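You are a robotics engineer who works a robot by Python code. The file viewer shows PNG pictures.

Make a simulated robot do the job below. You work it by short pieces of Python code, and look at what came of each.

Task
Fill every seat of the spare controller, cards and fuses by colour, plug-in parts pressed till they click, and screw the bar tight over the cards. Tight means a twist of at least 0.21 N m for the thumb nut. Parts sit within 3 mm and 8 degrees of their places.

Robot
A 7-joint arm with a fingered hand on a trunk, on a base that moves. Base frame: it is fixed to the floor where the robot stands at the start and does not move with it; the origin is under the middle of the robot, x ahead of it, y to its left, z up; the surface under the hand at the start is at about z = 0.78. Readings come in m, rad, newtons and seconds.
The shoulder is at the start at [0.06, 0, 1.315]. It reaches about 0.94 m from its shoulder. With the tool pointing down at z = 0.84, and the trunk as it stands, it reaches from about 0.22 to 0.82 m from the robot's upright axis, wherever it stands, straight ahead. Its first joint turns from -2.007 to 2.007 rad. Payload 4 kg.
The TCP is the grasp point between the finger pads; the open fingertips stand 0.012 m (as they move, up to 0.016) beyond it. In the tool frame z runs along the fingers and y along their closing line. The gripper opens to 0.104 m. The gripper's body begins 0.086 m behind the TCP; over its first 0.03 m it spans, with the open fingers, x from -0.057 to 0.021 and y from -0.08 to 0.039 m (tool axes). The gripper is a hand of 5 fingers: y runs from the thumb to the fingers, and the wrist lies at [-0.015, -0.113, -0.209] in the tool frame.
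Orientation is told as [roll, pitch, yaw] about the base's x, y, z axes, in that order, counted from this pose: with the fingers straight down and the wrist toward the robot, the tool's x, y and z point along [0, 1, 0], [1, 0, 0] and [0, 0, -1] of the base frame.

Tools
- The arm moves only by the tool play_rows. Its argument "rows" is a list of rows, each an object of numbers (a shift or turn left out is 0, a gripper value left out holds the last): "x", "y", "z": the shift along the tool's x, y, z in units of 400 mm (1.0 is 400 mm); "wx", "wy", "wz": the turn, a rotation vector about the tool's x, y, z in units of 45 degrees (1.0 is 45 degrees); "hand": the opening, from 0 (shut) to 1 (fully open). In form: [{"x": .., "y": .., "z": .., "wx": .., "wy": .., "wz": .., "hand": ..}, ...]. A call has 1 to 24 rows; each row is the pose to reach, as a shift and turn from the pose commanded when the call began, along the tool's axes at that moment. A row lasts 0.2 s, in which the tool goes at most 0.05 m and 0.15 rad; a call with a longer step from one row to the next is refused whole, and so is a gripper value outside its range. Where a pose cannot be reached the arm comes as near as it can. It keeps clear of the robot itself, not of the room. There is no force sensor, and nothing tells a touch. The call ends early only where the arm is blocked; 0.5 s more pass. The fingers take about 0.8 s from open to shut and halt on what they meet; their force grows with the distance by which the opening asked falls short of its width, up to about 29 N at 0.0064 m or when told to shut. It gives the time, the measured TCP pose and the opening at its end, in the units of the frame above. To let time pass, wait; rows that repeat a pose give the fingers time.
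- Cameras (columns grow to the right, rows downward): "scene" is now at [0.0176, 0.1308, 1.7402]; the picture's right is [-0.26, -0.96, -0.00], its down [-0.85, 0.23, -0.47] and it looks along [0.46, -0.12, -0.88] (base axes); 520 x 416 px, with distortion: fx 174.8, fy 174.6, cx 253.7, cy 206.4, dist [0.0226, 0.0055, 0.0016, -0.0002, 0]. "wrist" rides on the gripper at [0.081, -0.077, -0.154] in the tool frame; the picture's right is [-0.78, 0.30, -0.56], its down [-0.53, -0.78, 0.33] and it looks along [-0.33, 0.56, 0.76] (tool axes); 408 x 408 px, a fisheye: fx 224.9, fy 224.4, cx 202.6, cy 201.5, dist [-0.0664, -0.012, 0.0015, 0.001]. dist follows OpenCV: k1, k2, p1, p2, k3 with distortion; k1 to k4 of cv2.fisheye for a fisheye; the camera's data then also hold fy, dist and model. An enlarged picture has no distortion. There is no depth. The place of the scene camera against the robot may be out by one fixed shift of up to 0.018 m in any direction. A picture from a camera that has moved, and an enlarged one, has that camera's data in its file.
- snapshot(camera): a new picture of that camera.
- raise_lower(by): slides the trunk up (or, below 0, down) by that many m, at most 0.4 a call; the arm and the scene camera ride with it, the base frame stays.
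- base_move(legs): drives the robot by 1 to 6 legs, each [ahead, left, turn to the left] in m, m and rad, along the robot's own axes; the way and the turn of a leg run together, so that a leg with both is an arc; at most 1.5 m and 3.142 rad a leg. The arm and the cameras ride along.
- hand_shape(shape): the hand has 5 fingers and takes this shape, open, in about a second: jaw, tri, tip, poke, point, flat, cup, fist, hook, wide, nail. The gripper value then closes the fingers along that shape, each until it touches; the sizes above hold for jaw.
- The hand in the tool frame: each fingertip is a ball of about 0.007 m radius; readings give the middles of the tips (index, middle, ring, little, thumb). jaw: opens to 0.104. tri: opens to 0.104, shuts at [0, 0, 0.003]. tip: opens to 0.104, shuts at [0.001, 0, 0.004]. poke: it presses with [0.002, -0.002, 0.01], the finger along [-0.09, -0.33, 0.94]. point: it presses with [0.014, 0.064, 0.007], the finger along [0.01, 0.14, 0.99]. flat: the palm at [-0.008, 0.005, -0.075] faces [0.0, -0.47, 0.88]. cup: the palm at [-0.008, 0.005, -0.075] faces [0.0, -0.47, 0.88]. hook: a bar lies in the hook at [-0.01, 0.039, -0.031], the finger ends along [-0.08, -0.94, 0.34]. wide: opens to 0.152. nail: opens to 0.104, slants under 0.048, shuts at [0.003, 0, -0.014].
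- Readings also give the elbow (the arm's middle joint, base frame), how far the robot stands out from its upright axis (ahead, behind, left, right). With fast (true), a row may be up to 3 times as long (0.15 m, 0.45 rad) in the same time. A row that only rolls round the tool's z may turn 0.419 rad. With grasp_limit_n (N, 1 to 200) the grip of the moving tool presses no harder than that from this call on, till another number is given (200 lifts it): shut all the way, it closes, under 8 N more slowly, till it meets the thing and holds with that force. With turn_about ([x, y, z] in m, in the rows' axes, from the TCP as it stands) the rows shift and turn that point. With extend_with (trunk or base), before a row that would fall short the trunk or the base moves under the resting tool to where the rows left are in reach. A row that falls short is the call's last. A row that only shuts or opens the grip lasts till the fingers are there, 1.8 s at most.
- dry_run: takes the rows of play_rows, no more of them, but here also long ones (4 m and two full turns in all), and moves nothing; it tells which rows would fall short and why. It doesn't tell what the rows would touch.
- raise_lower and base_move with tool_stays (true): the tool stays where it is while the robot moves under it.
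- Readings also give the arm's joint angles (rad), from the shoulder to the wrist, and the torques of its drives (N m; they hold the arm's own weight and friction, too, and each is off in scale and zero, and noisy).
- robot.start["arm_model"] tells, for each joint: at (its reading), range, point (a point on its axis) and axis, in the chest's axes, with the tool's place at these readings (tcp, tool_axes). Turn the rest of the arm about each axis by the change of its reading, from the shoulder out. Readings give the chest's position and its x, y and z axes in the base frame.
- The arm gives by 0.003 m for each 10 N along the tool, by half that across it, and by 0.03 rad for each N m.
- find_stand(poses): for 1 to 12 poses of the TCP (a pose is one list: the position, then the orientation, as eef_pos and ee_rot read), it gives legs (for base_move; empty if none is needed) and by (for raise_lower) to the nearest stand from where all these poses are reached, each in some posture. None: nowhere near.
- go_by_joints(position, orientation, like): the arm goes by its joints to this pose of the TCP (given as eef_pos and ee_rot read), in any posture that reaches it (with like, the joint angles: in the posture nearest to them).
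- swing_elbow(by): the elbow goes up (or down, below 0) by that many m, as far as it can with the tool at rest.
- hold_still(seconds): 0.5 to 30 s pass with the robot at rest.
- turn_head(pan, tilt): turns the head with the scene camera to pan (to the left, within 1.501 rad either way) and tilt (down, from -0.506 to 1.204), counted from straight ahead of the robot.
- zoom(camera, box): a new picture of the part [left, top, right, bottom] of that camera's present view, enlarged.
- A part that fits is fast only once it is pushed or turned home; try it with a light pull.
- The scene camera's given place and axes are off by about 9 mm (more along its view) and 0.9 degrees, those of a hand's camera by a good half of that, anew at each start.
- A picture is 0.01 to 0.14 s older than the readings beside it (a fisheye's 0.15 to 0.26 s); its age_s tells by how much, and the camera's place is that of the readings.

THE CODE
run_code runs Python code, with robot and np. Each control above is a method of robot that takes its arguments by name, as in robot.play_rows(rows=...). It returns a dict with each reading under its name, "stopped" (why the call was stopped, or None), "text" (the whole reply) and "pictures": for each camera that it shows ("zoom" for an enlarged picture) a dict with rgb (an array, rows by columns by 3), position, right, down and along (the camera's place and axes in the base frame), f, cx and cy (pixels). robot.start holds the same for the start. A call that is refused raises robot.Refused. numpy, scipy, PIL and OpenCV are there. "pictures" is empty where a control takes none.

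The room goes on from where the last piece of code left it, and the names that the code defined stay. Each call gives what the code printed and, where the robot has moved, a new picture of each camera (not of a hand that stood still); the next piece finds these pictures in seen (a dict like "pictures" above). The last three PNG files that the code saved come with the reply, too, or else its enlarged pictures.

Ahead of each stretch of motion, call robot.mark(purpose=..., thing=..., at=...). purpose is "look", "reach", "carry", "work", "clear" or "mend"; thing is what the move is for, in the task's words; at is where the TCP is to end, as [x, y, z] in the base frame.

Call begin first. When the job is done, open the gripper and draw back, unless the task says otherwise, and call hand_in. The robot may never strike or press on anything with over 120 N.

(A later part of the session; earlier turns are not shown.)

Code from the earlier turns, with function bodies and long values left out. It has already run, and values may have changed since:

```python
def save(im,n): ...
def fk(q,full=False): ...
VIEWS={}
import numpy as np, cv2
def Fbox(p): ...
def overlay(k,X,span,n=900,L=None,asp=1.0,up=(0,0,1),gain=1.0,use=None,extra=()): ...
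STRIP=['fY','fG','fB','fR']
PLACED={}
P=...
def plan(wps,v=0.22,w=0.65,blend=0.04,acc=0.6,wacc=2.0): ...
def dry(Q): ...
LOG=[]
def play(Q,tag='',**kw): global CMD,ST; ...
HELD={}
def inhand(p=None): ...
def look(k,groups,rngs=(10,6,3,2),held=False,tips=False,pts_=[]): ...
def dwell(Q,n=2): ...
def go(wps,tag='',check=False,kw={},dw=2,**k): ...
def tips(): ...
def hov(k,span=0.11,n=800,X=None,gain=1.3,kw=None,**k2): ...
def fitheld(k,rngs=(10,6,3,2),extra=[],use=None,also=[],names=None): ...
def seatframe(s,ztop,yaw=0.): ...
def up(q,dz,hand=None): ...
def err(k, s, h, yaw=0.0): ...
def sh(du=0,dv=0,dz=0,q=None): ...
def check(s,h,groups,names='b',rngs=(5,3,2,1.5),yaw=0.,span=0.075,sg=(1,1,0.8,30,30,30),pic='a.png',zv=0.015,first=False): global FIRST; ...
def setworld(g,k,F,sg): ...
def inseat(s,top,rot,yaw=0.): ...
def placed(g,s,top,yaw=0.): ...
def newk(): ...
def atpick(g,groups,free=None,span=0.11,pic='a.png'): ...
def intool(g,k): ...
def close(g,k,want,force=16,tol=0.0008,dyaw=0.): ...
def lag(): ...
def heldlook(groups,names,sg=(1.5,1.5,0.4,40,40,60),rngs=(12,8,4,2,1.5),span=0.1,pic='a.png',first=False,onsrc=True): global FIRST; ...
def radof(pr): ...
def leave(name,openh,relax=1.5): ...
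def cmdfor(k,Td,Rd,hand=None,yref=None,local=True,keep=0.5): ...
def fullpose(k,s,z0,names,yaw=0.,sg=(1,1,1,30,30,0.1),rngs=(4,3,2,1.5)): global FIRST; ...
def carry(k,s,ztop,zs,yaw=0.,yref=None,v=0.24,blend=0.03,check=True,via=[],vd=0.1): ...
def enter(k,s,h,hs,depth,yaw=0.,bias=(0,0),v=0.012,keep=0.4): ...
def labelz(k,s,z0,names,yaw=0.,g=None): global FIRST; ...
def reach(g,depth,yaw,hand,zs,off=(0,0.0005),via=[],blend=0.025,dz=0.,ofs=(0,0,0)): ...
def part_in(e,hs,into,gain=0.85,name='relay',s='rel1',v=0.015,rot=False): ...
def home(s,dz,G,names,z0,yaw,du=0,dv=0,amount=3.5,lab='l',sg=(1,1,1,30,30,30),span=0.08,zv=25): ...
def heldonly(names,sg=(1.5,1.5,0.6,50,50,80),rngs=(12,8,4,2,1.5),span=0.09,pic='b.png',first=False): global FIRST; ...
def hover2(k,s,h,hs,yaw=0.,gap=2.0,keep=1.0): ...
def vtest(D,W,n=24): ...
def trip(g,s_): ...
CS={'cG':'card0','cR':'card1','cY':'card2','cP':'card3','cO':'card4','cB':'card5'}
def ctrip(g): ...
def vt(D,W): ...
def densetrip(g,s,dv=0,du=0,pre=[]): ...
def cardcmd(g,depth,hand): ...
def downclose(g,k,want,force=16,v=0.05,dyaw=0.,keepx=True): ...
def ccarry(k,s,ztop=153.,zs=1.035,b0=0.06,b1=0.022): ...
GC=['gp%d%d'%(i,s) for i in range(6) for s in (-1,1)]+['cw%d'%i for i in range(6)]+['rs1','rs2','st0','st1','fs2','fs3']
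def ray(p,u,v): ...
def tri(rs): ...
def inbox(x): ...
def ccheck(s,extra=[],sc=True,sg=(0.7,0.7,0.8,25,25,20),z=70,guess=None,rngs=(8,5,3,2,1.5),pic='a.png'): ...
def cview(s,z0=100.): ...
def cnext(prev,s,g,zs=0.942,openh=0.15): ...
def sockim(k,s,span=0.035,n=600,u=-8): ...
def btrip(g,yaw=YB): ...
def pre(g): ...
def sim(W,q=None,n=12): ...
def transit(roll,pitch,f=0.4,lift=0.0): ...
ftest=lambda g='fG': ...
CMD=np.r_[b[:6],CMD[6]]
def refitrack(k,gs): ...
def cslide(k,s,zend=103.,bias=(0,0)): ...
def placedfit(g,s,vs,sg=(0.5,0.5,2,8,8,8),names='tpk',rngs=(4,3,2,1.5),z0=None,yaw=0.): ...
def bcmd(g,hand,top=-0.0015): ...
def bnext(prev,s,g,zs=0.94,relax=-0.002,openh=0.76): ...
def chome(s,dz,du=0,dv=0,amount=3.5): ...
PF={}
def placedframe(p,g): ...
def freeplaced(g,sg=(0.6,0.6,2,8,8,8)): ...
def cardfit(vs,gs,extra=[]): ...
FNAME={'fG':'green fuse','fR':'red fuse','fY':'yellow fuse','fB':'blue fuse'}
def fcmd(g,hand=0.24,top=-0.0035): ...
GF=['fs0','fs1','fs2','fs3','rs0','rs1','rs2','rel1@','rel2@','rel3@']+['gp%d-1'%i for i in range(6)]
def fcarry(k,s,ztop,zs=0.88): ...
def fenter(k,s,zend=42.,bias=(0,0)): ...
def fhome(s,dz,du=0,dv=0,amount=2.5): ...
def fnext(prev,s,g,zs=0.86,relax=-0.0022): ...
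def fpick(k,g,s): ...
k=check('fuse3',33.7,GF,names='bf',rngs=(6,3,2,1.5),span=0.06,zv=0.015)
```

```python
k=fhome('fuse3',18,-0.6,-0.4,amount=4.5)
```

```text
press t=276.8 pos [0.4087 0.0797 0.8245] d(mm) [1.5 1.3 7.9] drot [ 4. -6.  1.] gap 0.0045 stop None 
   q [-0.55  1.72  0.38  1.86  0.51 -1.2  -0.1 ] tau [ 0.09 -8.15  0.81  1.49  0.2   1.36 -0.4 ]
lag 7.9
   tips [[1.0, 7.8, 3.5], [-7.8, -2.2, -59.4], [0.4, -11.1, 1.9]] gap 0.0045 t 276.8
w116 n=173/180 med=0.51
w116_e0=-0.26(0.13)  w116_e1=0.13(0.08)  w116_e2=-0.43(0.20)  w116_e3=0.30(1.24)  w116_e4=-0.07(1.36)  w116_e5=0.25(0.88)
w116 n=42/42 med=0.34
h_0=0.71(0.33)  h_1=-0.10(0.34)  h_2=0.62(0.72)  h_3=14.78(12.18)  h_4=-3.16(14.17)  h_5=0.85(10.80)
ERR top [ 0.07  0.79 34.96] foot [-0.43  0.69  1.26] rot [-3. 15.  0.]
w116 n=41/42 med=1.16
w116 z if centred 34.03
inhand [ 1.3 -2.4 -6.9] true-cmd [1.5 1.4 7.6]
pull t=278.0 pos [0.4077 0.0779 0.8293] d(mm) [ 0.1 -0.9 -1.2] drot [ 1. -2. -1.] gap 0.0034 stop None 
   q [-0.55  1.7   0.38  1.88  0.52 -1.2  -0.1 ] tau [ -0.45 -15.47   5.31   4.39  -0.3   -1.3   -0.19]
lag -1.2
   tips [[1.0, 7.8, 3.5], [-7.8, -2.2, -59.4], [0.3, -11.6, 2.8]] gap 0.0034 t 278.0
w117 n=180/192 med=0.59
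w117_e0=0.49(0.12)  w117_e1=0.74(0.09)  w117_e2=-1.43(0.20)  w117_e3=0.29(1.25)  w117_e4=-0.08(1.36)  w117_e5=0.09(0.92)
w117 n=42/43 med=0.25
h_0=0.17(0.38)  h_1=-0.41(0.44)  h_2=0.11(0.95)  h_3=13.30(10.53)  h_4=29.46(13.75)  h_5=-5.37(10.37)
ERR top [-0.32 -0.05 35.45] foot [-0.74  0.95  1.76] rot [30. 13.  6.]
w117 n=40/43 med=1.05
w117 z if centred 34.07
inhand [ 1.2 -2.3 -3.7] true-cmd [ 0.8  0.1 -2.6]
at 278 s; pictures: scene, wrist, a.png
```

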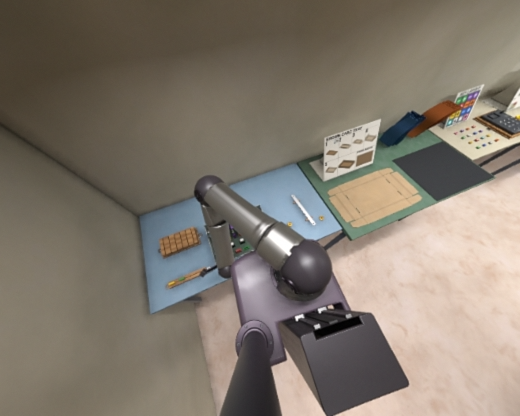

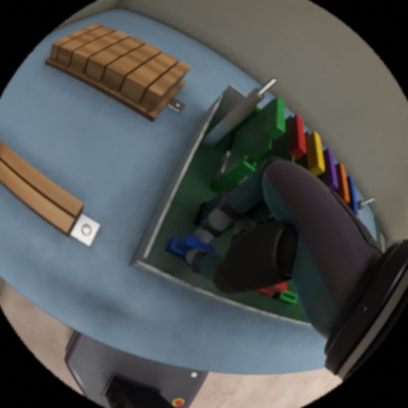

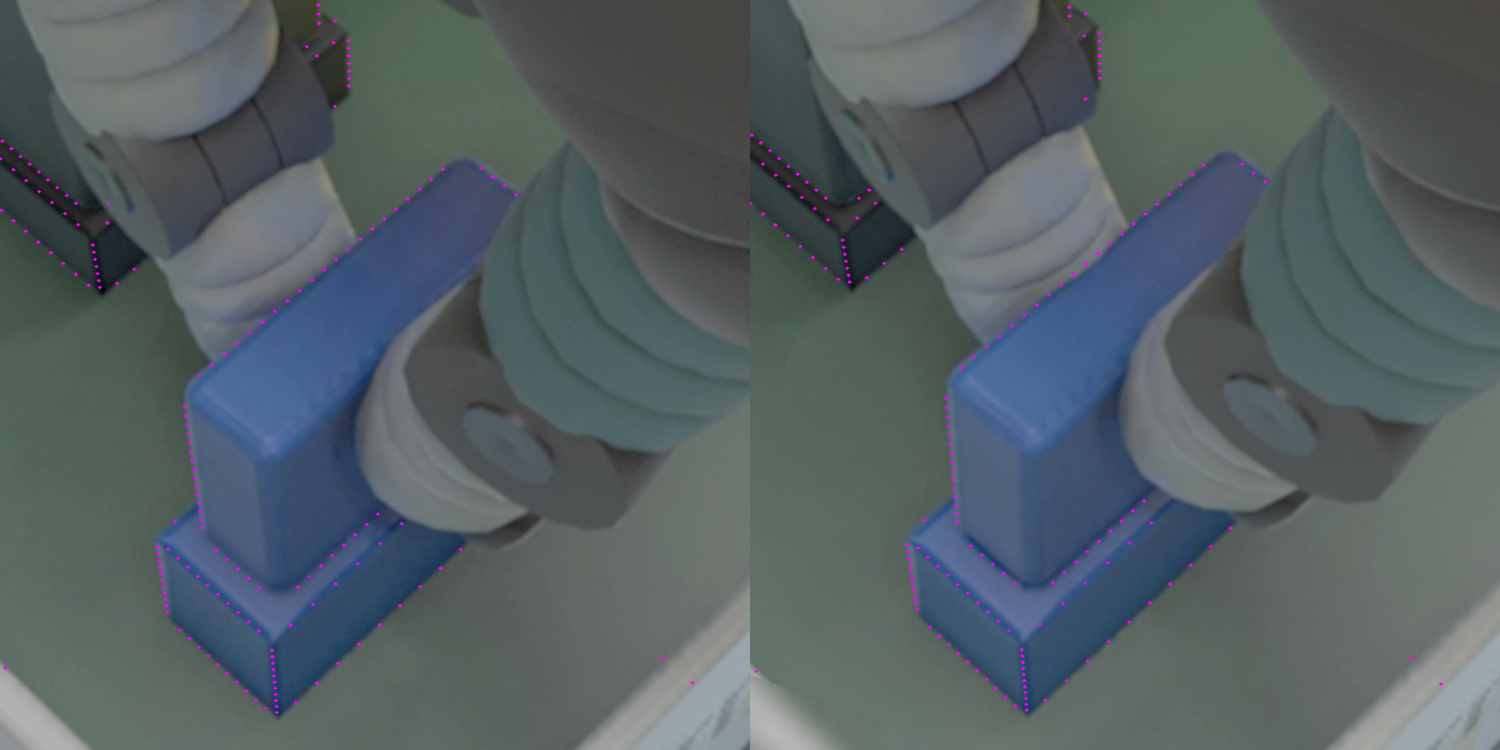

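```python
def fview(s,z0=35.):
    k=newk();look(k,GF,held=True,rngs=(8,5,3,2))
    setworld(HELD['g'],k,inseat(s,[0,0,z0],[0,0,0]),(0.7,0.7,2.5,30,30,30));fitheld(k,rngs=(8,4,2,1.5),names='b');err(k,s,33.7)
    z=labelz(k,s,z0,'b');print('inhand',np.round(inhand()[0]*1e3,1),'true-cmd',np.round((VIEWS[k]['T'][0]-CMD[:3])*1e3,1));return k
def fim(k,s,n=500): return overlay(k,seatframe(s,17)[0]+Fbox(P)[1]@[0,0.008,0],0.035,n,L=[],gain=2.0)
play(dwell([sh(0,0.4,0.9),sh(0,0.8,1.8)],3),'pull');print('lag',lag());tips()
k=fview('fuse3')
save(np.vstack([np.hstack([fim(j,'fuse3') for j in ('w116','w117',k)]),np.hstack([fim(j,'fuse1') for j in ('w109','w110','w111')])]),'a.png')
```

```text
pull t=279.1 pos [0.409  0.0803 0.8301] d(mm) [ 1.5  0.7 -2.2] drot [ 1. -2. -1.] gap 0.0034 stop None 
   q [-0.55  1.7   0.38  1.88  0.52 -1.2  -0.1 ] tau [ -0.08 -15.58   5.37   3.47  -0.56  -1.27  -0.11]
lag -2.2000000000000908
   tips [[1.0, 7.8, 3.5], [-7.8, -2.2, -59.4], [0.3, -11.6, 2.8]] gap 0.0034 t 279.1
w118 n=179/193 med=0.53
w118_e0=-0.45(0.12)  w118_e1=-0.41(0.08)  w118_e2=-0.28(0.20)  w118_e3=0.18(1.22)  w118_e4=-0.13(1.36)  w118_e5=0.67(0.90)
w118 n=42/43 med=0.42
h_0=0.87(0.39)  h_1=0.25(0.46)  h_2=-0.96(0.97)  h_3=47.20(10.82)  h_4=5.85(13.01)  h_5=-7.81(10.57)
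ERR top [ 0.51  0.75 36.09] foot [-1.06  0.96  2.43] rot [ 7. 47. 11.]
w118 n=40/41 med=1.18
w118 z if centred 36.01
inhand [ 0.6 -1.7 -2.5] true-cmd [ 0.9  0.7 -2.6]
at 279 s; pictures: scene, wrist, a.png
```

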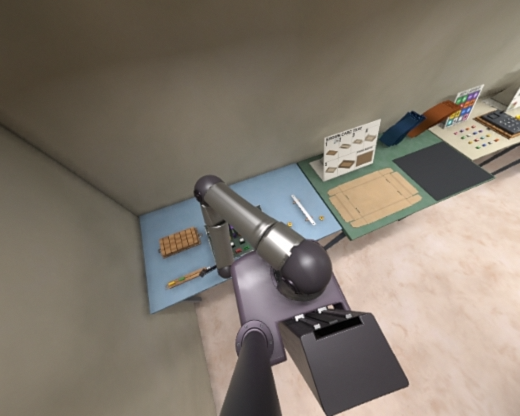

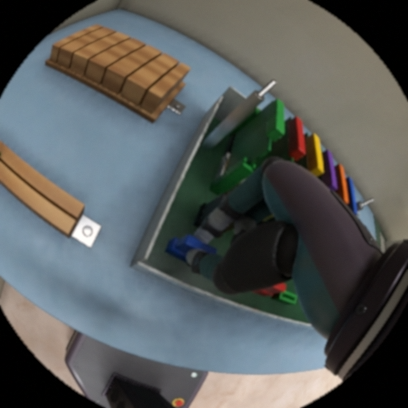

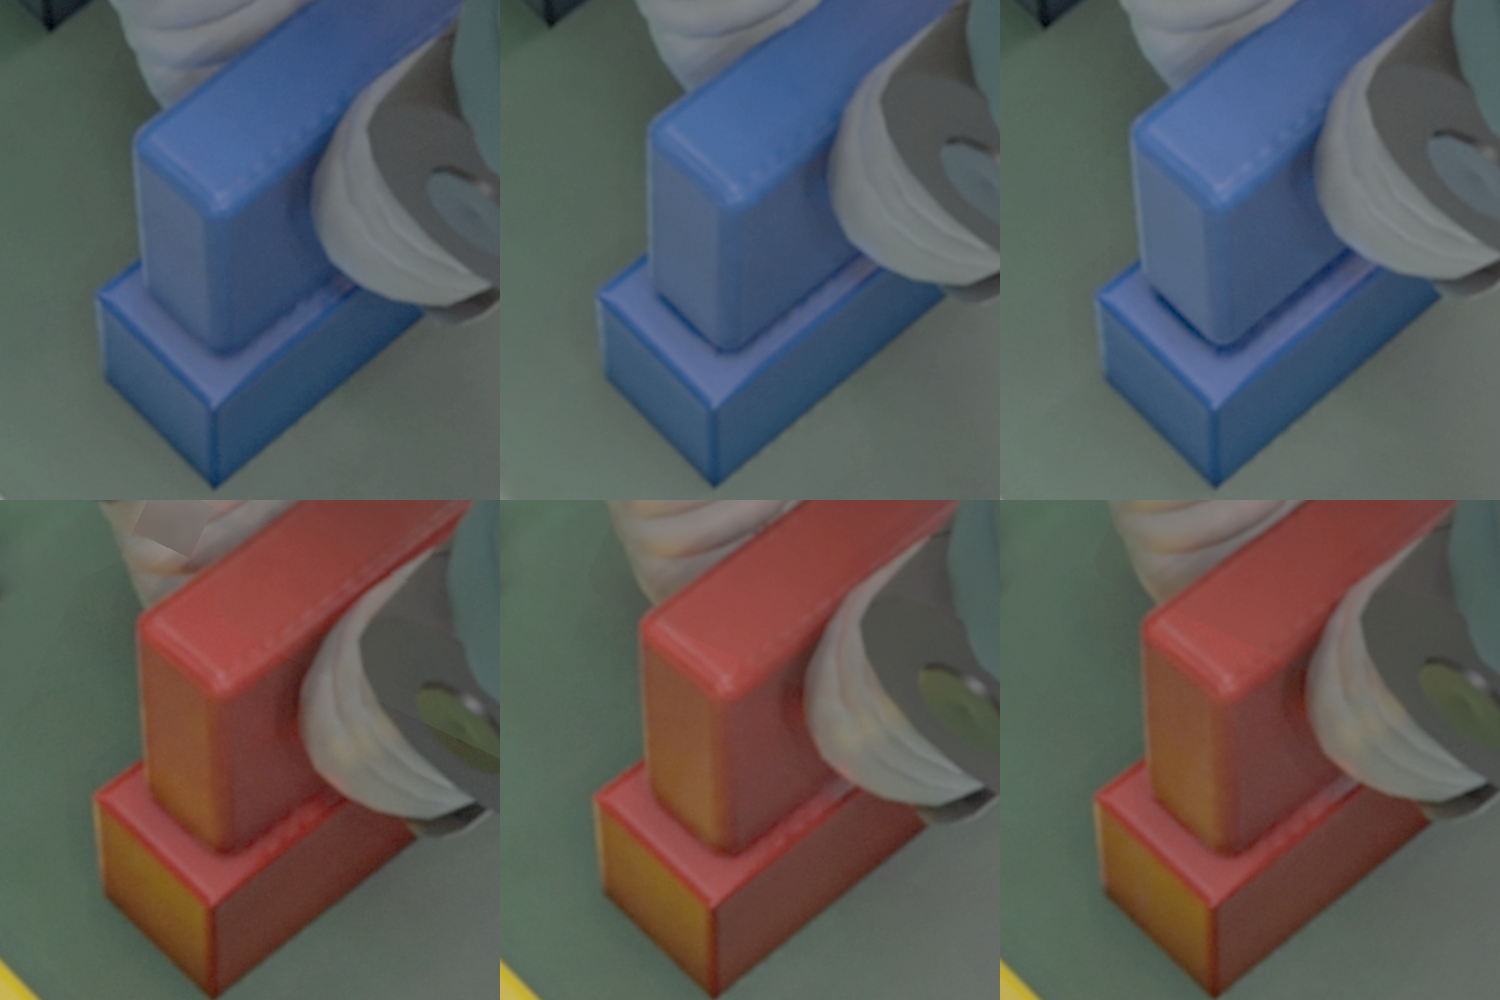

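```python
for i,(tag,c,s) in enumerate(LOG):
    if tag.split()[0] in ('press','pull','enter','slide','open','carry','align','wait','funnel') or 'pr' in tag or 'pull' in tag or 'lift' in tag:
        e=(np.array(s['eef_pos'])-c[:3])*1e3
        print(i,tag[:8],'%.0f'%s['time'],np.round(c[:3]*1e3).astype(int).tolist(),'lag %.1f'%e[2],[round(s['joint torques'][j],1) for j in (1,2,3)],s['joint torques'][4:6])
```

```text
3 wait 9 [557, -321, 814] lag 0.7 [-16.8, 2.8, -1.5] [0.03, -0.75]
5 wait 11 [557, -321, 814] lag 0.8 [-16.8, 2.8, -1.6] [0.03, -0.77]
7 wait 13 [557, -321, 814] lag 0.9 [-16.3, 2.8, -1.5] [0.01, -0.73]
8 wait 13 [557, -321, 814] lag 0.8 [-16.3, 2.7, -1.6] [0.01, -0.74]
9 carry 17 [528, -172, 846] lag 0.1 [-14.2, 2.7, 1.8] [-0.46, -0.64]
10 enter 18 [528, -173, 833] lag 3.4 [-13.4, 0.2, 0.2] [0.35, -0.51]
12 press 20 [526, -172, 830] lag 5.2 [-12.2, -1.3, 0.1] [0.54, -0.24]
15 press7 25 [527, -174, 828] lag 4.1 [-11.7, 0.3, 1.1] [0.3, -0.06]
16 press12 26 [527, -174, 823] lag 5.0 [-10.8, 0.4, 1.2] [0.09, 0.09]
17 press15 27 [527, -174, 820] lag 6.9 [-9.9, -0.2, 1.1] [0.25, 0.61]
18 pull 29 [527, -174, 829] lag -1.8 [-15.6, 4.8, 3.9] [-0.76, -1.14]
19 open 31 [527, -174, 828] lag -0.5 [-13.4, 2.5, 2.1] [-0.48, -0.77]
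22 carry 39 [602, -166, 872] lag 0.9 [-14.8, 2.6, -0.7] [-0.32, -0.88]
23 enter 40 [602, -167, 859] lag -0.3 [-14.6, 2.1, -0.2] [-0.3, -0.83]
25 press 42 [601, -166, 839] lag 4.6 [-10.7, -0.3, 0.9] [0.24, 0.67]
26 press 43 [601, -166, 836] lag 7.1 [-8.1, -0.8, 1.2] [0.19, 1.2]
27 pull 44 [601, -166, 847] lag 0.6 [-15.4, 2.1, 0.7] [-0.24, -0.76]
28 pull 45 [602, -165, 850] lag -0.4 [-15.7, 2.9, 0.4] [-0.2, -0.92]
30 open 48 [602, -165, 844] lag 0.1 [-15.6, 3.1, -1.3] [-0.33, -1.1]
33 carry 56 [460, -201, 858] lag 0.6 [-12.7, 1.5, 3.8] [-0.26, -0.86]
34 align 57 [460, -199, 853] lag 0.5 [-12.4, 1.7, 3.6] [-0.3, -0.79]
35 press 58 [460, -199, 845] lag 3.6 [-11.7, 0.6, 2.3] [0.0, -0.11]
36 press 59 [459, -201, 836] lag 8.2 [-8.4, -0.9, 2.6] [0.29, 1.28]
37 pull 61 [460, -200, 848] lag -0.9 [-14.0, 2.7, 5.0] [-0.69, -1.45]
38 open 62 [460, -200, 846] lag -1.4 [-12.6, 1.5, 3.8] [-0.35, -0.74]
41 carry 73 [452, -143, 858] lag 0.8 [-12.3, 1.3, 4.5] [-0.42, -0.87]
42 align 74 [451, -145, 855] lag 0.4 [-12.3, 1.7, 4.8] [-0.26, -0.9]
43 align 75 [451, -144, 855] lag 0.9 [-12.5, 1.6, 4.5] [-0.35, -0.79]
44 press 76 [451, -143, 848] lag 2.6 [-11.1, 0.5, 3.7] [0.02, -0.09]
45 press 78 [451, -144, 837] lag 8.1 [-9.5, -1.9, 0.8] [0.57, 0.78]
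46 pull 79 [451, -143, 849] lag -0.8 [-14.7, 2.2, 5.7] [-0.46, -1.52]
47 press 80 [451, -143, 834] lag 9.1 [-7.6, -2.0, 0.7] [0.55, 1.22]
48 pull 81 [451, -143, 848] lag -2.0 [-13.8, 2.2, 6.1] [-0.66, -1.51]
50 open 84 [451, -143, 845] lag -1.4 [-12.5, 1.6, 4.4] [-0.33, -0.79]
52 press 86 [451, -143, 833] lag 10.1 [-6.3, -1.8, 0.8] [0.63, 1.81]
53 pull 87 [451, -142, 848] lag -1.6 [-13.4, 3.1, 6.6] [-0.77, -1.39]
54 open 89 [451, -142, 846] lag 1.2 [-12.3, 1.5, 4.4] [-0.31, -0.75]
59 carry 100 [452, 72, 840] lag 2.2 [-14.2, 4.8, 0.7] [-0.11, -0.8]
60 enter 102 [452, 71, 831] lag 3.5 [-12.8, 4.2, 1.0] [-0.21, -0.3]
61 align 103 [453, 69, 836] lag 0.3 [-14.2, 5.6, 0.9] [-0.24, -0.68]
62 press 104 [453, 69, 825] lag 4.2 [-11.7, 2.4, -0.3] [-0.12, 0.08]
63 press 106 [452, 68, 813] lag 10.7 [-8.6, -2.6, -1.2] [0.01, 1.3]
64 pull 107 [453, 68, 828] lag -0.5 [-15.0, 5.3, 2.5] [-0.28, -0.72]
65 open 108 [453, 68, 827] lag 1.1 [-14.4, 5.3, 1.2] [-0.17, -0.7]
68 carry 120 [460, 9, 837] lag 1.0 [-12.8, 7.4, 2.6] [-0.04, -0.58]
69 enter 121 [460, 8, 827] lag 3.5 [-11.4, 3.9, 0.1] [-0.12, 0.13]
70 press 123 [459, 8, 814] lag 9.2 [-9.9, -2.6, -2.0] [-0.39, 1.15]
71 pull 124 [460, 8, 828] lag -1.1 [-14.5, 8.0, 3.6] [-0.07, -0.85]
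72 open 125 [460, 8, 827] lag 1.3 [-12.8, 7.2, 2.9] [-0.04, -0.64]
75 carry 140 [468, -52, 838] lag 0.3 [-12.6, 8.1, 4.4] [0.17, -0.46]
76 align 140 [467, -50, 836] lag 0.5 [-11.8, 7.7, 4.1] [0.17, -0.53]
77 press 142 [467, -51, 815] lag 9.8 [-9.2, -1.0, -1.7] [-0.73, 0.33]
78 pull 144 [467, -50, 829] lag -1.4 [-11.9, 8.8, 7.3] [0.47, -0.58]
79 open 145 [467, -50, 828] lag 0.1 [-12.1, 7.6, 4.1] [0.17, -0.46]
84 carry 161 [533, 19, 952] lag -0.1 [-14.3, 5.1, -2.8] [0.12, -0.53]
85 funnel 163 [532, 20, 931] lag 1.4 [-14.0, 5.2, -2.2] [0.02, -0.48]
86 slide 164 [533, 20, 896] lag 4.5 [-13.2, 2.8, -3.4] [-0.14, 0.76]
87 press 166 [533, 20, 884] lag 12.1 [-9.9, -1.5, -3.5] [-0.4, 1.82]
88 pull 167 [533, 20, 899] lag -1.2 [-16.7, 9.4, -1.3] [0.18, -1.06]
89 open 168 [533, 20, 897] lag 0.8 [-14.4, 6.2, -0.8] [0.03, -0.66]
92 carry 177 [540, -44, 948] lag 1.0 [-14.5, 4.3, -2.5] [0.19, -0.65]
93 slide 179 [539, -43, 897] lag 4.2 [-13.6, 2.9, -3.1] [-0.01, 0.34]
94 press 181 [540, -44, 883] lag 10.3 [-9.0, -1.9, -3.7] [-0.36, 1.76]
95 pull 182 [540, -44, 897] lag 0.0 [-16.4, 6.3, -2.7] [0.24, -0.66]
96 open 183 [540, -44, 896] lag -0.4 [-14.8, 4.8, -1.1] [0.06, -0.72]
97 lift 185 [540, -44, 975] lag 0.3 [-14.0, 3.7, -3.1] [0.1, -0.77]
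102 carry 199 [545, 87, 948] lag -0.5 [-14.8, 0.2, -2.9] [-0.21, -0.81]
103 slide 201 [546, 86, 898] lag 3.3 [-11.8, 0.2, -1.1] [-0.2, -0.24]
104 press 202 [545, 86, 883] lag 9.9 [-6.5, 0.5, 1.2] [0.04, 1.47]
105 pull 203 [545, 86, 897] lag -0.6 [-15.8, -0.2, -0.2] [-0.04, -1.04]
106 press 205 [545, 86, 878] lag 15.0 [-2.4, 0.5, 3.8] [0.23, 2.41]
107 open 206 [545, 86, 894] lag -0.3 [-15.1, 0.5, -1.7] [-0.1, -0.83]
110 carry 214 [565, -73, 947] lag 1.3 [-13.4, 1.6, -1.1] [-0.22, -0.87]
111 slide 216 [565, -72, 896] lag 2.7 [-11.4, 0.7, -0.9] [-0.14, -0.23]
112 press 218 [564, -73, 881] lag 12.2 [-5.6, -1.2, 1.4] [0.3, 1.67]
113 pull 219 [565, -72, 898] lag -1.9 [-17.1, 2.9, -0.1] [-0.48, -1.7]
114 open 220 [565, -72, 896] lag 1.6 [-13.9, 1.6, -0.4] [-0.19, -0.76]
117 carry 229 [558, -9, 945] lag 0.4 [-13.7, 2.7, -1.5] [-0.32, -0.89]
118 slide 231 [558, -9, 896] lag 2.7 [-11.1, 0.5, -0.3] [-0.03, -0.03]
119 press 233 [558, -10, 881] lag 11.1 [-5.3, -1.4, 2.0] [0.49, 1.7]
120 pull 234 [558, -9, 897] lag -2.2 [-16.7, 3.5, -0.2] [-0.26, -1.3]
121 press 235 [557, -10, 876] lag 15.3 [-2.6, -1.7, 2.4] [0.52, 2.45]
122 open 237 [557, -10, 894] lag 0.3 [-14.9, 2.5, -0.1] [-0.17, -0.69]
125 carry 245 [548, 54, 947] lag -0.0 [-14.0, 2.9, -2.3] [-0.43, -0.81]
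126 slide 247 [548, 54, 899] lag 3.2 [-12.2, 1.6, -1.5] [-0.15, -0.4]
127 press 249 [547, 53, 881] lag 12.5 [-5.8, -1.3, 0.9] [0.4, 1.4]
128 pull 250 [548, 54, 899] lag -2.7 [-17.9, 5.6, -2.0] [-0.88, -1.57]
129 open 252 [548, 54, 896] lag 0.1 [-14.7, 3.4, -1.0] [-0.32, -0.73]
133 carry 260 [417, -15, 847] lag -1.6 [-12.4, 1.5, 3.8] [0.01, -0.79]
134 enter 262 [417, -16, 833] lag 1.9 [-11.3, 2.0, 4.2] [-0.19, -0.28]
135 press 263 [416, -16, 816] lag 6.4 [-7.3, 1.1, 2.4] [0.02, 1.79]
136 pull 264 [417, -16, 826] lag -0.6 [-11.8, 2.1, 4.8] [-0.14, -0.77]
137 pull 265 [417, -16, 829] lag -2.2 [-13.5, 2.7, 5.5] [-0.27, -1.43]
138 open 267 [417, -16, 827] lag 1.1 [-12.6, 1.5, 3.9] [-0.07, -0.84]
141 carry 274 [407, 80, 847] lag 1.9 [-13.5, 3.3, 2.1] [-0.23, -0.71]
142 enter 275 [408, 79, 835] lag 1.8 [-12.7, 3.3, 2.4] [-0.22, -0.28]
143 press 277 [407, 78, 817] lag 7.9 [-8.2, 0.8, 1.5] [0.2, 1.36]
144 pull 278 [408, 79, 830] lag -1.2 [-15.5, 5.3, 4.4] [-0.3, -1.3]
145 pull 279 [407, 80, 832] lag -2.2 [-15.6, 5.4, 3.5] [-0.56, -1.27]
at 279 s; pictures: none, as the robot has not moved
```

```python
def force(i,base):
    s=LOG[i][2] if isinstance(i,int) else i;q=np.array(s['joint angles']);p,R,pts_,axs=fk(q,True)
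    J=np.cross(axs,p-pts_);tb=np.mean([(LOG[b][2] if isinstance(b,int) else b)['joint torques'] for b in base],0);d=np.array(s['joint torques'])-tb
    w=1/np.array([0.4,0.6,0.5,0.5,0.12,0.1,0.06]);F=np.linalg.lstsq(J*w[:,None],d*w,rcond=None)[0]
    return F
for nm,idx,base in [('wh',[17,18],[9,19]),('fan',[26,27,28],[22,23]),('cap1',[35,36,37],[34,38]),('cap2',[44,45,46,47,48,52,53],[43,50,54]),('rel1',[62,63,64],[61,65]),('rel2',[69,70,71],[68,72]),('rel3',[77,78],[76,79]),
  ('cY',[86,87,88],[85,89]),('cO',[93,94,95],[92,96]),('cG',[103,104,105,106],[102,107]),('cB',[111,112,113],[110,114]),('cP',[118,119,120,121],[117,122]),('cR',[126,127,128],[125,129]),('fR',[134,135,136,137],[133,138]),('fB',[142,143,144,145],[141])]:
    print(nm,' | '.join('%s %s'%(LOG[i][0][:5],np.round(force(i,base),1).tolist()) for i in idx))
print([(k_,round(V['st']['time'],1)) for k_,V in VIEWS.items() if V['cam']=='wrist'])
```

```text
wh press [0.3, -0.3, -14.2] | pull [-2.3, 0.4, 9.4]
fan press [-1.8, -0.2, -15.5] | pull [-3.0, -1.0, 4.4] | pull [-2.0, -0.3, 4.0]
cap1 press [0.8, -0.3, -8.0] | press [-1.4, 0.4, -16.9] | pull [-0.8, 0.1, 8.6]
cap2 press [0.0, -0.5, -6.6] | press [2.6, -1.2, -19.9] | pull [-0.9, -0.8, 8.6] | press [2.3, -0.5, -23.6] | pull [-1.3, -0.3, 9.3] | press [1.6, 0.3, -27.4] | pull [-2.1, 0.6, 10.0]
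rel1 press [0.8, 1.2, -12.0] | press [1.0, 0.9, -25.4] | pull [-0.7, -2.3, 5.2]
rel2 enter [0.9, 0.4, -11.5] | press [0.4, 1.5, -27.7] | pull [-0.1, -1.1, 5.4]
rel3 press [0.2, 3.0, -28.1] | pull [-1.8, 0.4, 6.6]
cY slide [2.7, -0.6, -8.5] | press [1.7, -0.5, -21.2] | pull [1.8, 0.6, 7.7]
cO slide [2.1, -0.1, -7.1] | press [1.3, -1.0, -21.0] | pull [2.5, 0.1, 3.0]
cG slide [0.6, -0.3, -6.8] | press [-1.9, -1.3, -17.2] | pull [-2.7, -2.9, 6.3] | press [-3.8, -3.3, -22.8]
cB slide [1.1, 0.4, -7.4] | press [-1.6, -1.3, -20.1] | pull [-2.4, 0.1, 12.6]
cP slide [1.0, -0.6, -9.4] | press [-1.3, -1.8, -21.8] | pull [-2.4, -0.8, 9.1] | press [-1.1, -1.0, -28.8]
cR slide [1.0, -0.2, -6.3] | press [0.0, -1.0, -22.4] | pull [-1.4, 0.6, 11.2]
fR enter [-1.3, 0.5, -2.3] | press [-0.1, 0.3, -20.4] | pull [-1.9, -0.0, 2.5] | pull [-2.6, 0.3, 8.9]
fB enter [-0.8, 0.2, -2.2] | press [0.4, 0.5, -19.2] | pull [-3.8, -1.5, 12.7] | pull [-2.4, 0.1, 10.0]
[('w0', 0.0), ('w1', 2.1), ('w2', 3.0), ('w3', 5.7), ('w4', 7.4), ('w5', 8.6), ('w5b', 8.6), ('w5c', 9.1), ('w6', 10.9), ('w7', 11.4), ('w8', 13.4), ('w9', 16.9), ('w10', 18.1), ('w11', 19.0), ('w12', 20.1), ('w13', 22.7), ('w14', 26.5), ('w15', 27.4), ('w16', 28.8), ('w17', 33.9), ('w18', 35.7), ('w19', 38.6), ('w20', 39.6), ('w21', 40.9), ('w22', 42.0), ('w23', 44.1), ('w24', 45.0), ('w25', 50.0), ('w26', 52.2), ('w27', 55.5), ('w28', 56.9), ('w29', 58.1), ('w30', 59.4), ('w31', 60.7), ('w32', 66.2), ('w33', 68.2), ('w34', 73.1), ('w35', 73.9), ('w36', 74.8), ('w37', 76.5), ('w38', 78.9), ('w39', 80.3), ('w40', 81.4), ('w41', 82.1), ('w42', 83.6), ('w43', 86.1), ('w44', 87.2), ('w45', 92.0), ('w46', 93.9), ('w47', 95.5), ('w48', 100.5), ('w49', 101.7), ('w50', 102.8), ('w51', 104.1), ('w52', 105.6), ('w53', 106.7), ('w54', 113.2), ('w55',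 115.4), ('w56', 119.8), ('w57', 121.1), ('w58', 122.6), ('w59', 123.7), ('w60', 130.7), ('w61', 132.9), ('w62', 139.5), ('w63', 140.3), ('w64', 142.4), ('w65', 143.5), ('w66', 152.2), ('w67', 152.2), ('w68', 155.9), ('w69', 158.2), ('w70', 161.4), ('w71', 162.8), ('w72', 164.5), ('w73', 166.0), ('w74', 167.1), ('w75', 171.0), ('w76', 173.2), ('w77', 176.9), ('w78', 179.2), ('w79', 180.9), ('w80', 182.0), ('w81', 191.3), ('w82', 193.3), ('w83', 195.5), ('w84', 198.7), ('w85', 202.3), ('w86', 203.4), ('w87', 204.9), ('w88', 208.7), ('w89', 210.6), ('w90', 214.5), ('w91', 217.8), ('w92', 218.9), ('w93', 223.4), ('w94', 225.4), ('w95', 229.3), ('w96', 232.6), ('w97', 233.8), ('w98', 235.4), ('w99', 239.8), ('w100', 241.7), ('w101', 245.4), ('w102', 248.8), ('w103', 250.0), ('w104', 253.2), ('w105', 255.7), ('w106', 257.5), ('w107', 260.0), ('w108', 261.5), ('w109', 263.2), ('w110', 264.3), ('w111', 265.2), ('w112', 269.1), ('w113', 271.1), ('w114', 273.5), ('w115', 274.9), ('w116', 276.8), ('w117', 278.0), ('w118', 279.1)]
at 279 s; pictures: none, as the robot has not moved
```

```python
print({g:(np.round(v[0]),np.round(v[1]),v[2]) for g,v in PLACED.items()})
capg=[g for g in ('cap1','cap2') if abs(PLACED[g][1]+135)<5][0];print(capg)
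for j in ['w37','w38','w39','w40','w41','w42','w43','w44']:
    placedfit(capg,'cap1',[j],sg=(0.6,0.6,3,20,20,0.1),names='bl',rngs=(8,4,2,1.5),z0=62. if j!='w37' else 66)
ims=[overlay(j,seatframe('cap1',9)[0]+Fbox(P)[1]@[-0.01,0.012,0],0.03,400,L=[],gain=2.2) for j in ['w37','w38','w39','w40','w41','w42','w43','w44']]
save(np.vstack([np.hstack(ims[:4]),np.hstack(ims[4:])]),'a.png')
```

```text
{'wh': (np.float64(-50.0), np.float64(-175.0), 43.8), 'fan': (np.float64(25.0), np.float64(-178.0), np.float64(57.444736787444846)), 'cap1': (np.float64(-120.0), np.float64(-195.0), 60.9), 'cap2': (np.float64(-120.0), np.float64(-135.0), 60.9), 'rel2': (np.float64(-93.0), np.float64(75.0), 40.3), 'rel1': (np.float64(-93.0), np.float64(15.0), 40.5), 'rel3': (np.float64(-93.0), np.float64(-45.0), 40.6), 'cY': (np.int64(0), np.float64(16.0), 101.0), 'cO': (np.int64(0), np.float64(-48.0), 101.0), 'cG': (np.int64(0), np.float64(80.0), 101.0), 'cB': (np.int64(0), np.float64(-80.0), 101.0), 'cP': (np.int64(0), np.float64(-16.0), 101.0), 'cR': (np.int64(0), np.float64(48.0), 101.0), 'fR': (np.float64(-138.0), np.float64(-6.0), 34.8)}
cap2
cap2 ['w37'] u -0.53 v -0.73 z 66.57(0.29) rot 10 -10 -0  z at tab 66.37
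cap2 ['w38'] u -0.03 v -0.63 z 62.77(0.29) rot 33 24 -0  z at tab 63.28
cap2 ['w39'] u -0.32 v -0.05 z 61.90(0.28) rot 15 12 -0  z at tab 62.15
cap2 ['w40'] u -0.19 v -0.52 z 62.37(0.28) rot 28 19 -0  z at tab 62.77
cap2 ['w41'] u 0.03 v -0.73 z 62.25(0.29) rot 19 10 -0  z at tab 62.47
cap2 ['w42'] u -0.16 v -0.41 z 62.61(0.28) rot 28 22 -0  z at tab 63.07
cap2 ['w43'] u -0.27 v -0.01 z 61.87(0.29) rot 14 12 -0  z at tab 62.13
cap2 ['w44'] u -0.21 v -0.05 z 61.69(0.29) rot 14 11 -0  z at tab 61.93
at 279 s; pictures: a.png
```

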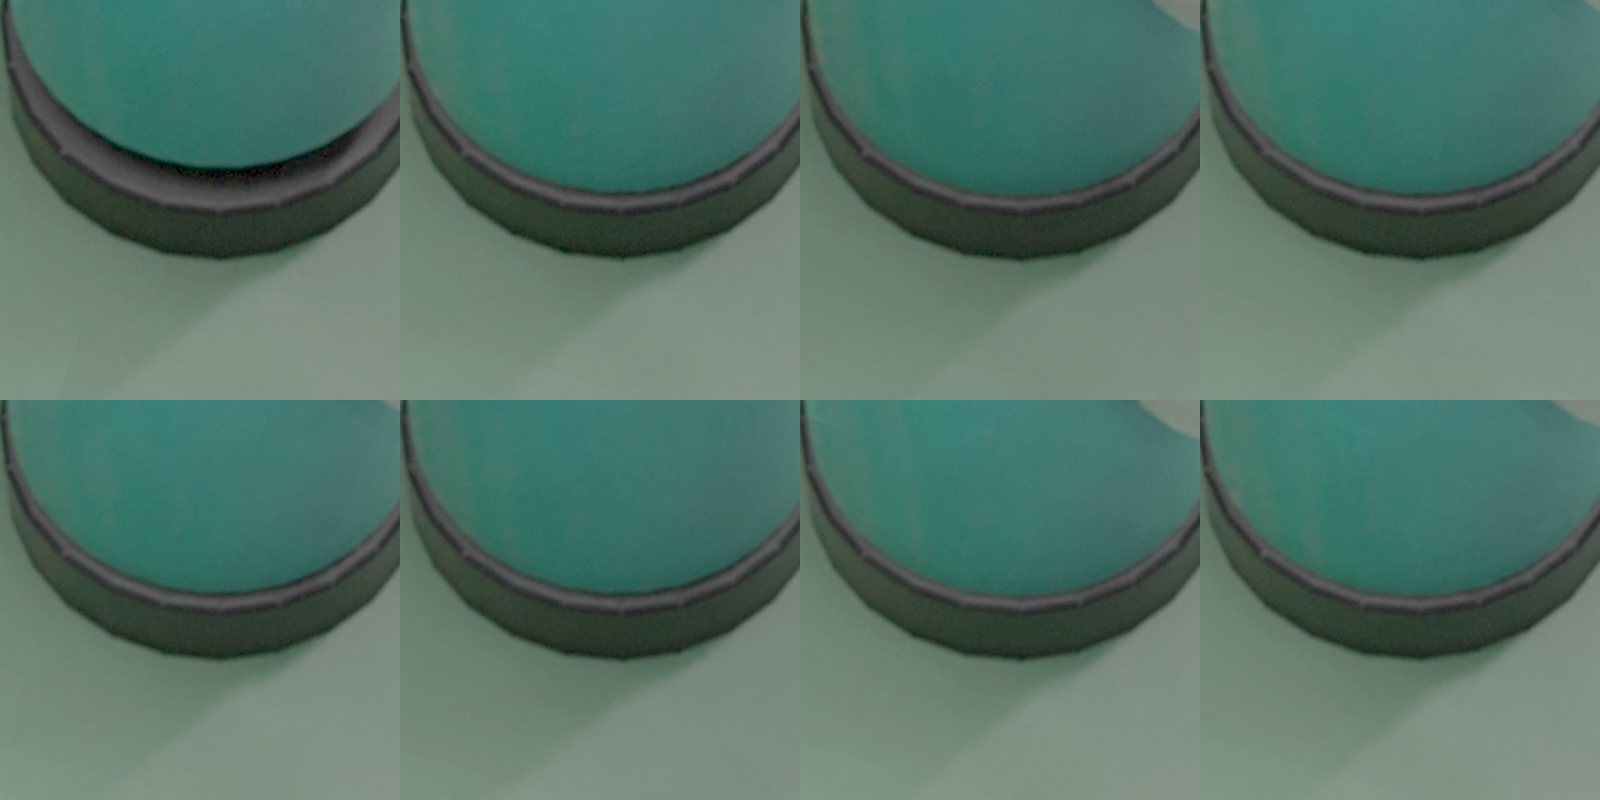

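```python
def cmp(g,s,vs,z0,names,sg,rngs=(5,3,2,1.5)):
    pf=PF.pop(g,None)
    for j in vs:
        placedfit(g,s,[j],sg=sg,names=names,rngs=rngs,z0=z0)
    if pf: PF[g]=1
    print('    hand moved',[np.round((VIEWS[b]['T'][0]-VIEWS[a]['T'][0])@Fbox(P)[1]*1e3,1).tolist() for a,b in zip(vs,vs[1:])])
cmp('wh','wh',['w15','w16'],43.,'b',(0.6,0.6,3,20,20,20))
cmp('cap1','cap0',['w30','w31'],61.5,'bl',(0.6,0.6,3,20,20,0.1))
cmp('rel2','rel2',['w52','w53'],40.3,'bl',(0.6,0.6,3,20,20,20))
cmp('rel1','rel1',['w58','w59'],40.3,'bl',(0.6,0.6,3,20,20,20))
cmp('rel3','rel0',['w64','w65'],40.3,'bl',(0.6,0.6,3,20,20,20))
cmp('fR','fuse1',['w109','w110','w111'],35.,'b',(0.6,0.6,3,20,20,20))
cmp('fB','fuse3',['w116','w117','w118'],35.,'b',(0.6,0.6,3,20,20,20))
sgc=(0.5,0.5,2,8,8,8)
cmp('cY','card2',['w73','w74'],101.,'tp',sgc)
cmp('cO','card4',['w79','w80'],101.,'tp',sgc)
cmp('cG','card0',['w85','w86','w87'],101.,'tp',sgc)
cmp('cB','card5',['w91','w92'],101.,'tp',sgc)
cmp('cP','card3',['w96','w97','w98'],101.,'tp',sgc)
cmp('cR','card1',['w102','w103'],101.,'tp',sgc)
```

```text
wh ['w15'] u -0.49 v -0.70 z 46.00(0.73) rot -2 14 -2  z at tab 46.29
wh ['w16'] u -0.54 v -0.78 z 45.89(0.75) rot -2 13 0  z at tab 46.16
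    hand moved [[-0.1, 0.0, 1.8]]
cap1 ['w30'] u -0.33 v 0.14 z 61.94(0.29) rot 15 12 -0  z at tab 62.18
cap1 ['w31'] u -0.27 v 0.08 z 61.77(0.30) rot 14 12 -0  z at tab 62.03
    hand moved [[-0.1, -0.1, 2.3]]
rel2 ['w52'] u -0.49 v 1.21 z 40.58(0.39) rot -4 12 2  z at tab 40.84
rel2 ['w53'] u -0.55 v 1.21 z 40.61(0.39) rot -3 12 1  z at tab 40.87
    hand moved [[-0.1, -0.4, 2.7]]
rel1 ['w58'] u -0.32 v -0.07 z 40.69(0.38) rot -2 12 5  z at tab 40.94
rel1 ['w59'] u -0.33 v -0.17 z 40.81(0.36) rot -1 15 3  z at tab 41.12
    hand moved [[0.2, -0.3, 2.7]]
rel3 ['w64'] u -0.08 v -0.07 z 40.68(0.43) rot -2 11 -4  z at tab 40.91
rel3 ['w65'] u -0.09 v -0.03 z 40.66(0.39) rot -2 11 -4  z at tab 40.89
    hand moved [[-0.1, 0.2, 2.6]]
fR ['w109'] u -0.10 v 0.59 z 34.85(0.56) rot -1 6 7  z at tab 34.98
fR ['w110'] u -0.22 v 0.46 z 34.92(0.60) rot 4 7 5  z at tab 35.06
fR ['w111'] u -0.22 v 0.34 z 34.82(0.62) rot 5 5 5  z at tab 34.93
    hand moved [[0.1, -0.0, 2.2], [-0.2, 0.1, 0.8]]
fB ['w116'] u 0.07 v 0.74 z 34.94(0.68) rot 1 12 2  z at tab 35.20
fB ['w117'] u -0.36 v 0.07 z 35.49(0.89) rot 21 11 4  z at tab 35.71
fB ['w118'] u 0.37 v 0.91 z 35.62(0.95) rot -11 20 26  z at tab 36.04
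    hand moved [[-0.5, -0.9, 3.7], [0.2, 1.3, 1.9]]
cY ['w73'] u -0.52 v 0.21 z 100.66(0.62) rot -3 4 -6  z at tab 100.74
cY ['w74'] u -0.13 v -0.13 z 100.53(0.65) rot 2 2 -6  z at tab 100.57
    hand moved [[0.1, -1.1, 3.1]]
cO ['w79'] u -0.70 v 0.60 z 101.01(0.60) rot -8 -1 -3  z at tab 100.98
cO ['w80'] u -0.60 v 0.37 z 101.00(0.62) rot -7 1 -4  z at tab 101.01
    hand moved [[0.4, -0.9, 2.4]]
cG ['w85'] u -0.08 v 0.35 z 101.23(0.34) rot -0 5 6  z at tab 101.33
cG ['w86'] u -0.23 v 0.38 z 101.47(0.37) rot -0 8 6  z at tab 101.63
cG ['w87'] u -0.18 v 0.21 z 101.19(0.31) rot 0 6 5  z at tab 101.31
    hand moved [[-0.6, -1.1, 2.8], [0.4, 0.9, -3.0]]
cB ['w91'] u 0.07 v 0.31 z 100.23(0.34) rot 11 5 -3  z at tab 100.33
cB ['w92'] u 0.04 v 0.32 z 100.43(0.35) rot 10 4 -2  z at tab 100.51
    hand moved [[-0.6, -0.2, 2.9]]
cP ['w96'] u -0.18 v -0.23 z 101.72(0.34) rot 6 7 -5  z at tab 101.86
cP ['w97'] u -0.20 v -0.32 z 101.64(0.35) rot 6 5 -4  z at tab 101.74
cP ['w98'] u -0.11 v -0.17 z 101.42(0.31) rot 4 4 -4  z at tab 101.50
    hand moved [[-0.9, -0.5, 1.6], [1.7, 1.4, -1.8]]
cR ['w102'] u -0.08 v 0.19 z 101.38(0.33) rot 16 8 2  z at tab 101.56
cR ['w103'] u 0.06 v 0.14 z 101.18(0.36) rot 1 7 8  z at tab 101.32
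    hand moved [[-0.4, -0.3, 3.5]]
at 279 s; pictures: none, as the robot has not moved
```

```python
for g in CS: placed(g,CS[g],101.)
kk=newk();look(kk,GF+GC+[g+'@' for g in CS],held=True,rngs=(6,3,2))
VIEWS['w103']['placed'].add('cR');VIEWS['w103']['extra']=[];VIEWS['w98']['placed'].add('cP');VIEWS['w98']['extra']=[]
CV=['w77','w78','w80','w84','w86','w90','w92','w95','w97','w101','w103','w104','w107','w111',kk,'sw77']
cardfit(CV,list(CS))
save(overlay(kk,seatframe('card1',95)[0]+Fbox(P)[1]@[-0.02,0,0],0.2,1400,asp=0.6,gain=1.4),'a.png')
```

```text
w119 n=408/424 med=0.57
w119_e0=-0.46(0.11)  w119_e1=-0.37(0.09)  w119_e2=-0.26(0.18)  w119_e3=0.09(0.87)  w119_e4=0.18(1.15)  w119_e5=0.95(0.69)
cG [ 0.06 -0.19 -0.54  0.95  2.52  9.76] sd z 0.06 z at tab 100.51
cR [ 0.22 -0.07 -0.37  1.21  7.86  8.63] sd z 0.11 z at tab 100.80
cY [ 0.   -0.41  0.56  4.5   0.41 -4.81] sd z 0.06 z at tab 101.57
cP [ 0.01 -0.69 -0.16  9.2   4.82 -0.54] sd z 0.18 z at tab 100.94
cO [-0.72  0.45  0.09 -4.36 -6.05  0.26] sd z 0.11 z at tab 100.96
cB [ 0.06  0.31 -0.56  8.85  2.68 -3.09] sd z 0.30 z at tab 100.49
at 279 s; pictures: a.png
```

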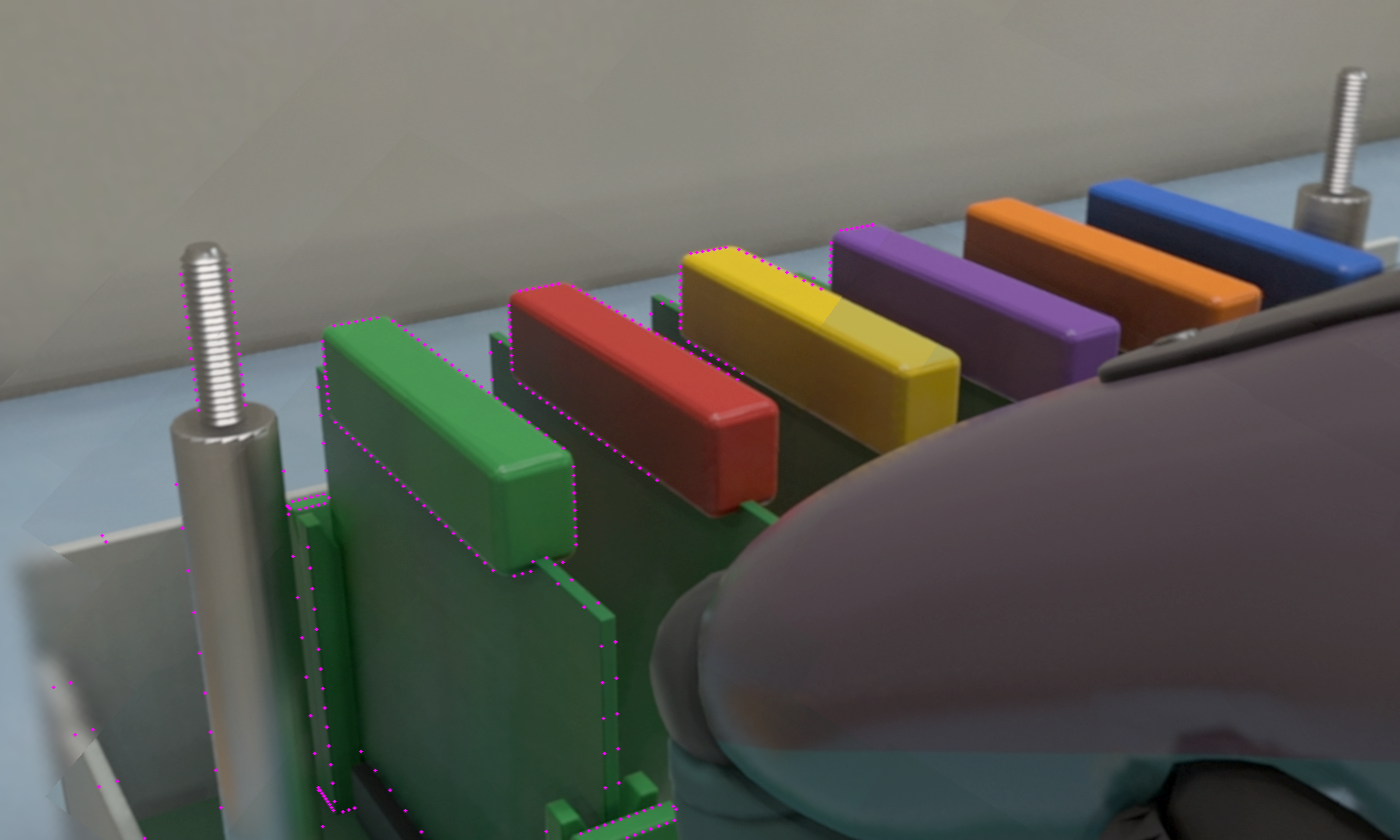

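```python
robot.mark(purpose='mend',thing='blue fuse',at=list(seatframe('fuse3',31)[0]))
q=LOG[142][1].copy();q[2]+=0.0085
m=CMD+(q-CMD)*0.5
go([m,q],'lift clear',v=0.025);tips();print(lag())
k=check('fuse3',33.7,GF,names='bf',rngs=(10,6,3,2,1.5),span=0.06,zv=0.02,sg=(1,1,1.5,40,40,40))
print(np.round(inhand()[0]*1e3,1))
```

```text
lift clear t=280.3 pos [0.4087 0.0792 0.8436] d(mm) [1.  0.3 0.5] drot [ 1. -2. -1.] gap 0.0034 stop None 
   q [-0.54  1.66  0.39  1.92  0.53 -1.2  -0.1 ] tau [ -0.19 -13.68   3.89   3.06  -0.16  -0.87  -0.2 ]
   tips [[1.0, 7.8, 3.5], [-7.8, -2.2, -59.4], [0.3, -11.6, 2.8]] gap 0.0034 t 280.3
0.5267061334270906
w120 n=198/214 med=0.62
w120_e0=0.01(0.11)  w120_e1=0.29(0.08)  w120_e2=-1.15(0.20)  w120_e3=0.22(1.26)  w120_e4=-0.29(1.34)  w120_e5=0.92(0.85)
w120 n=60/60 med=0.38
h_0=-0.13(0.36)  h_1=-0.08(0.39)  h_2=-1.19(0.80)  h_3=-38.87(7.38)  h_4=-12.10(9.59)  h_5=7.93(9.18)
ERR top [ 0.82  0.04 50.02] foot [ 0.52 -0.15 16.32] rot [-6.  9.  1.]
[ 0.5 -2.  -3.7]
at 280 s; pictures: scene, wrist, a.png
```

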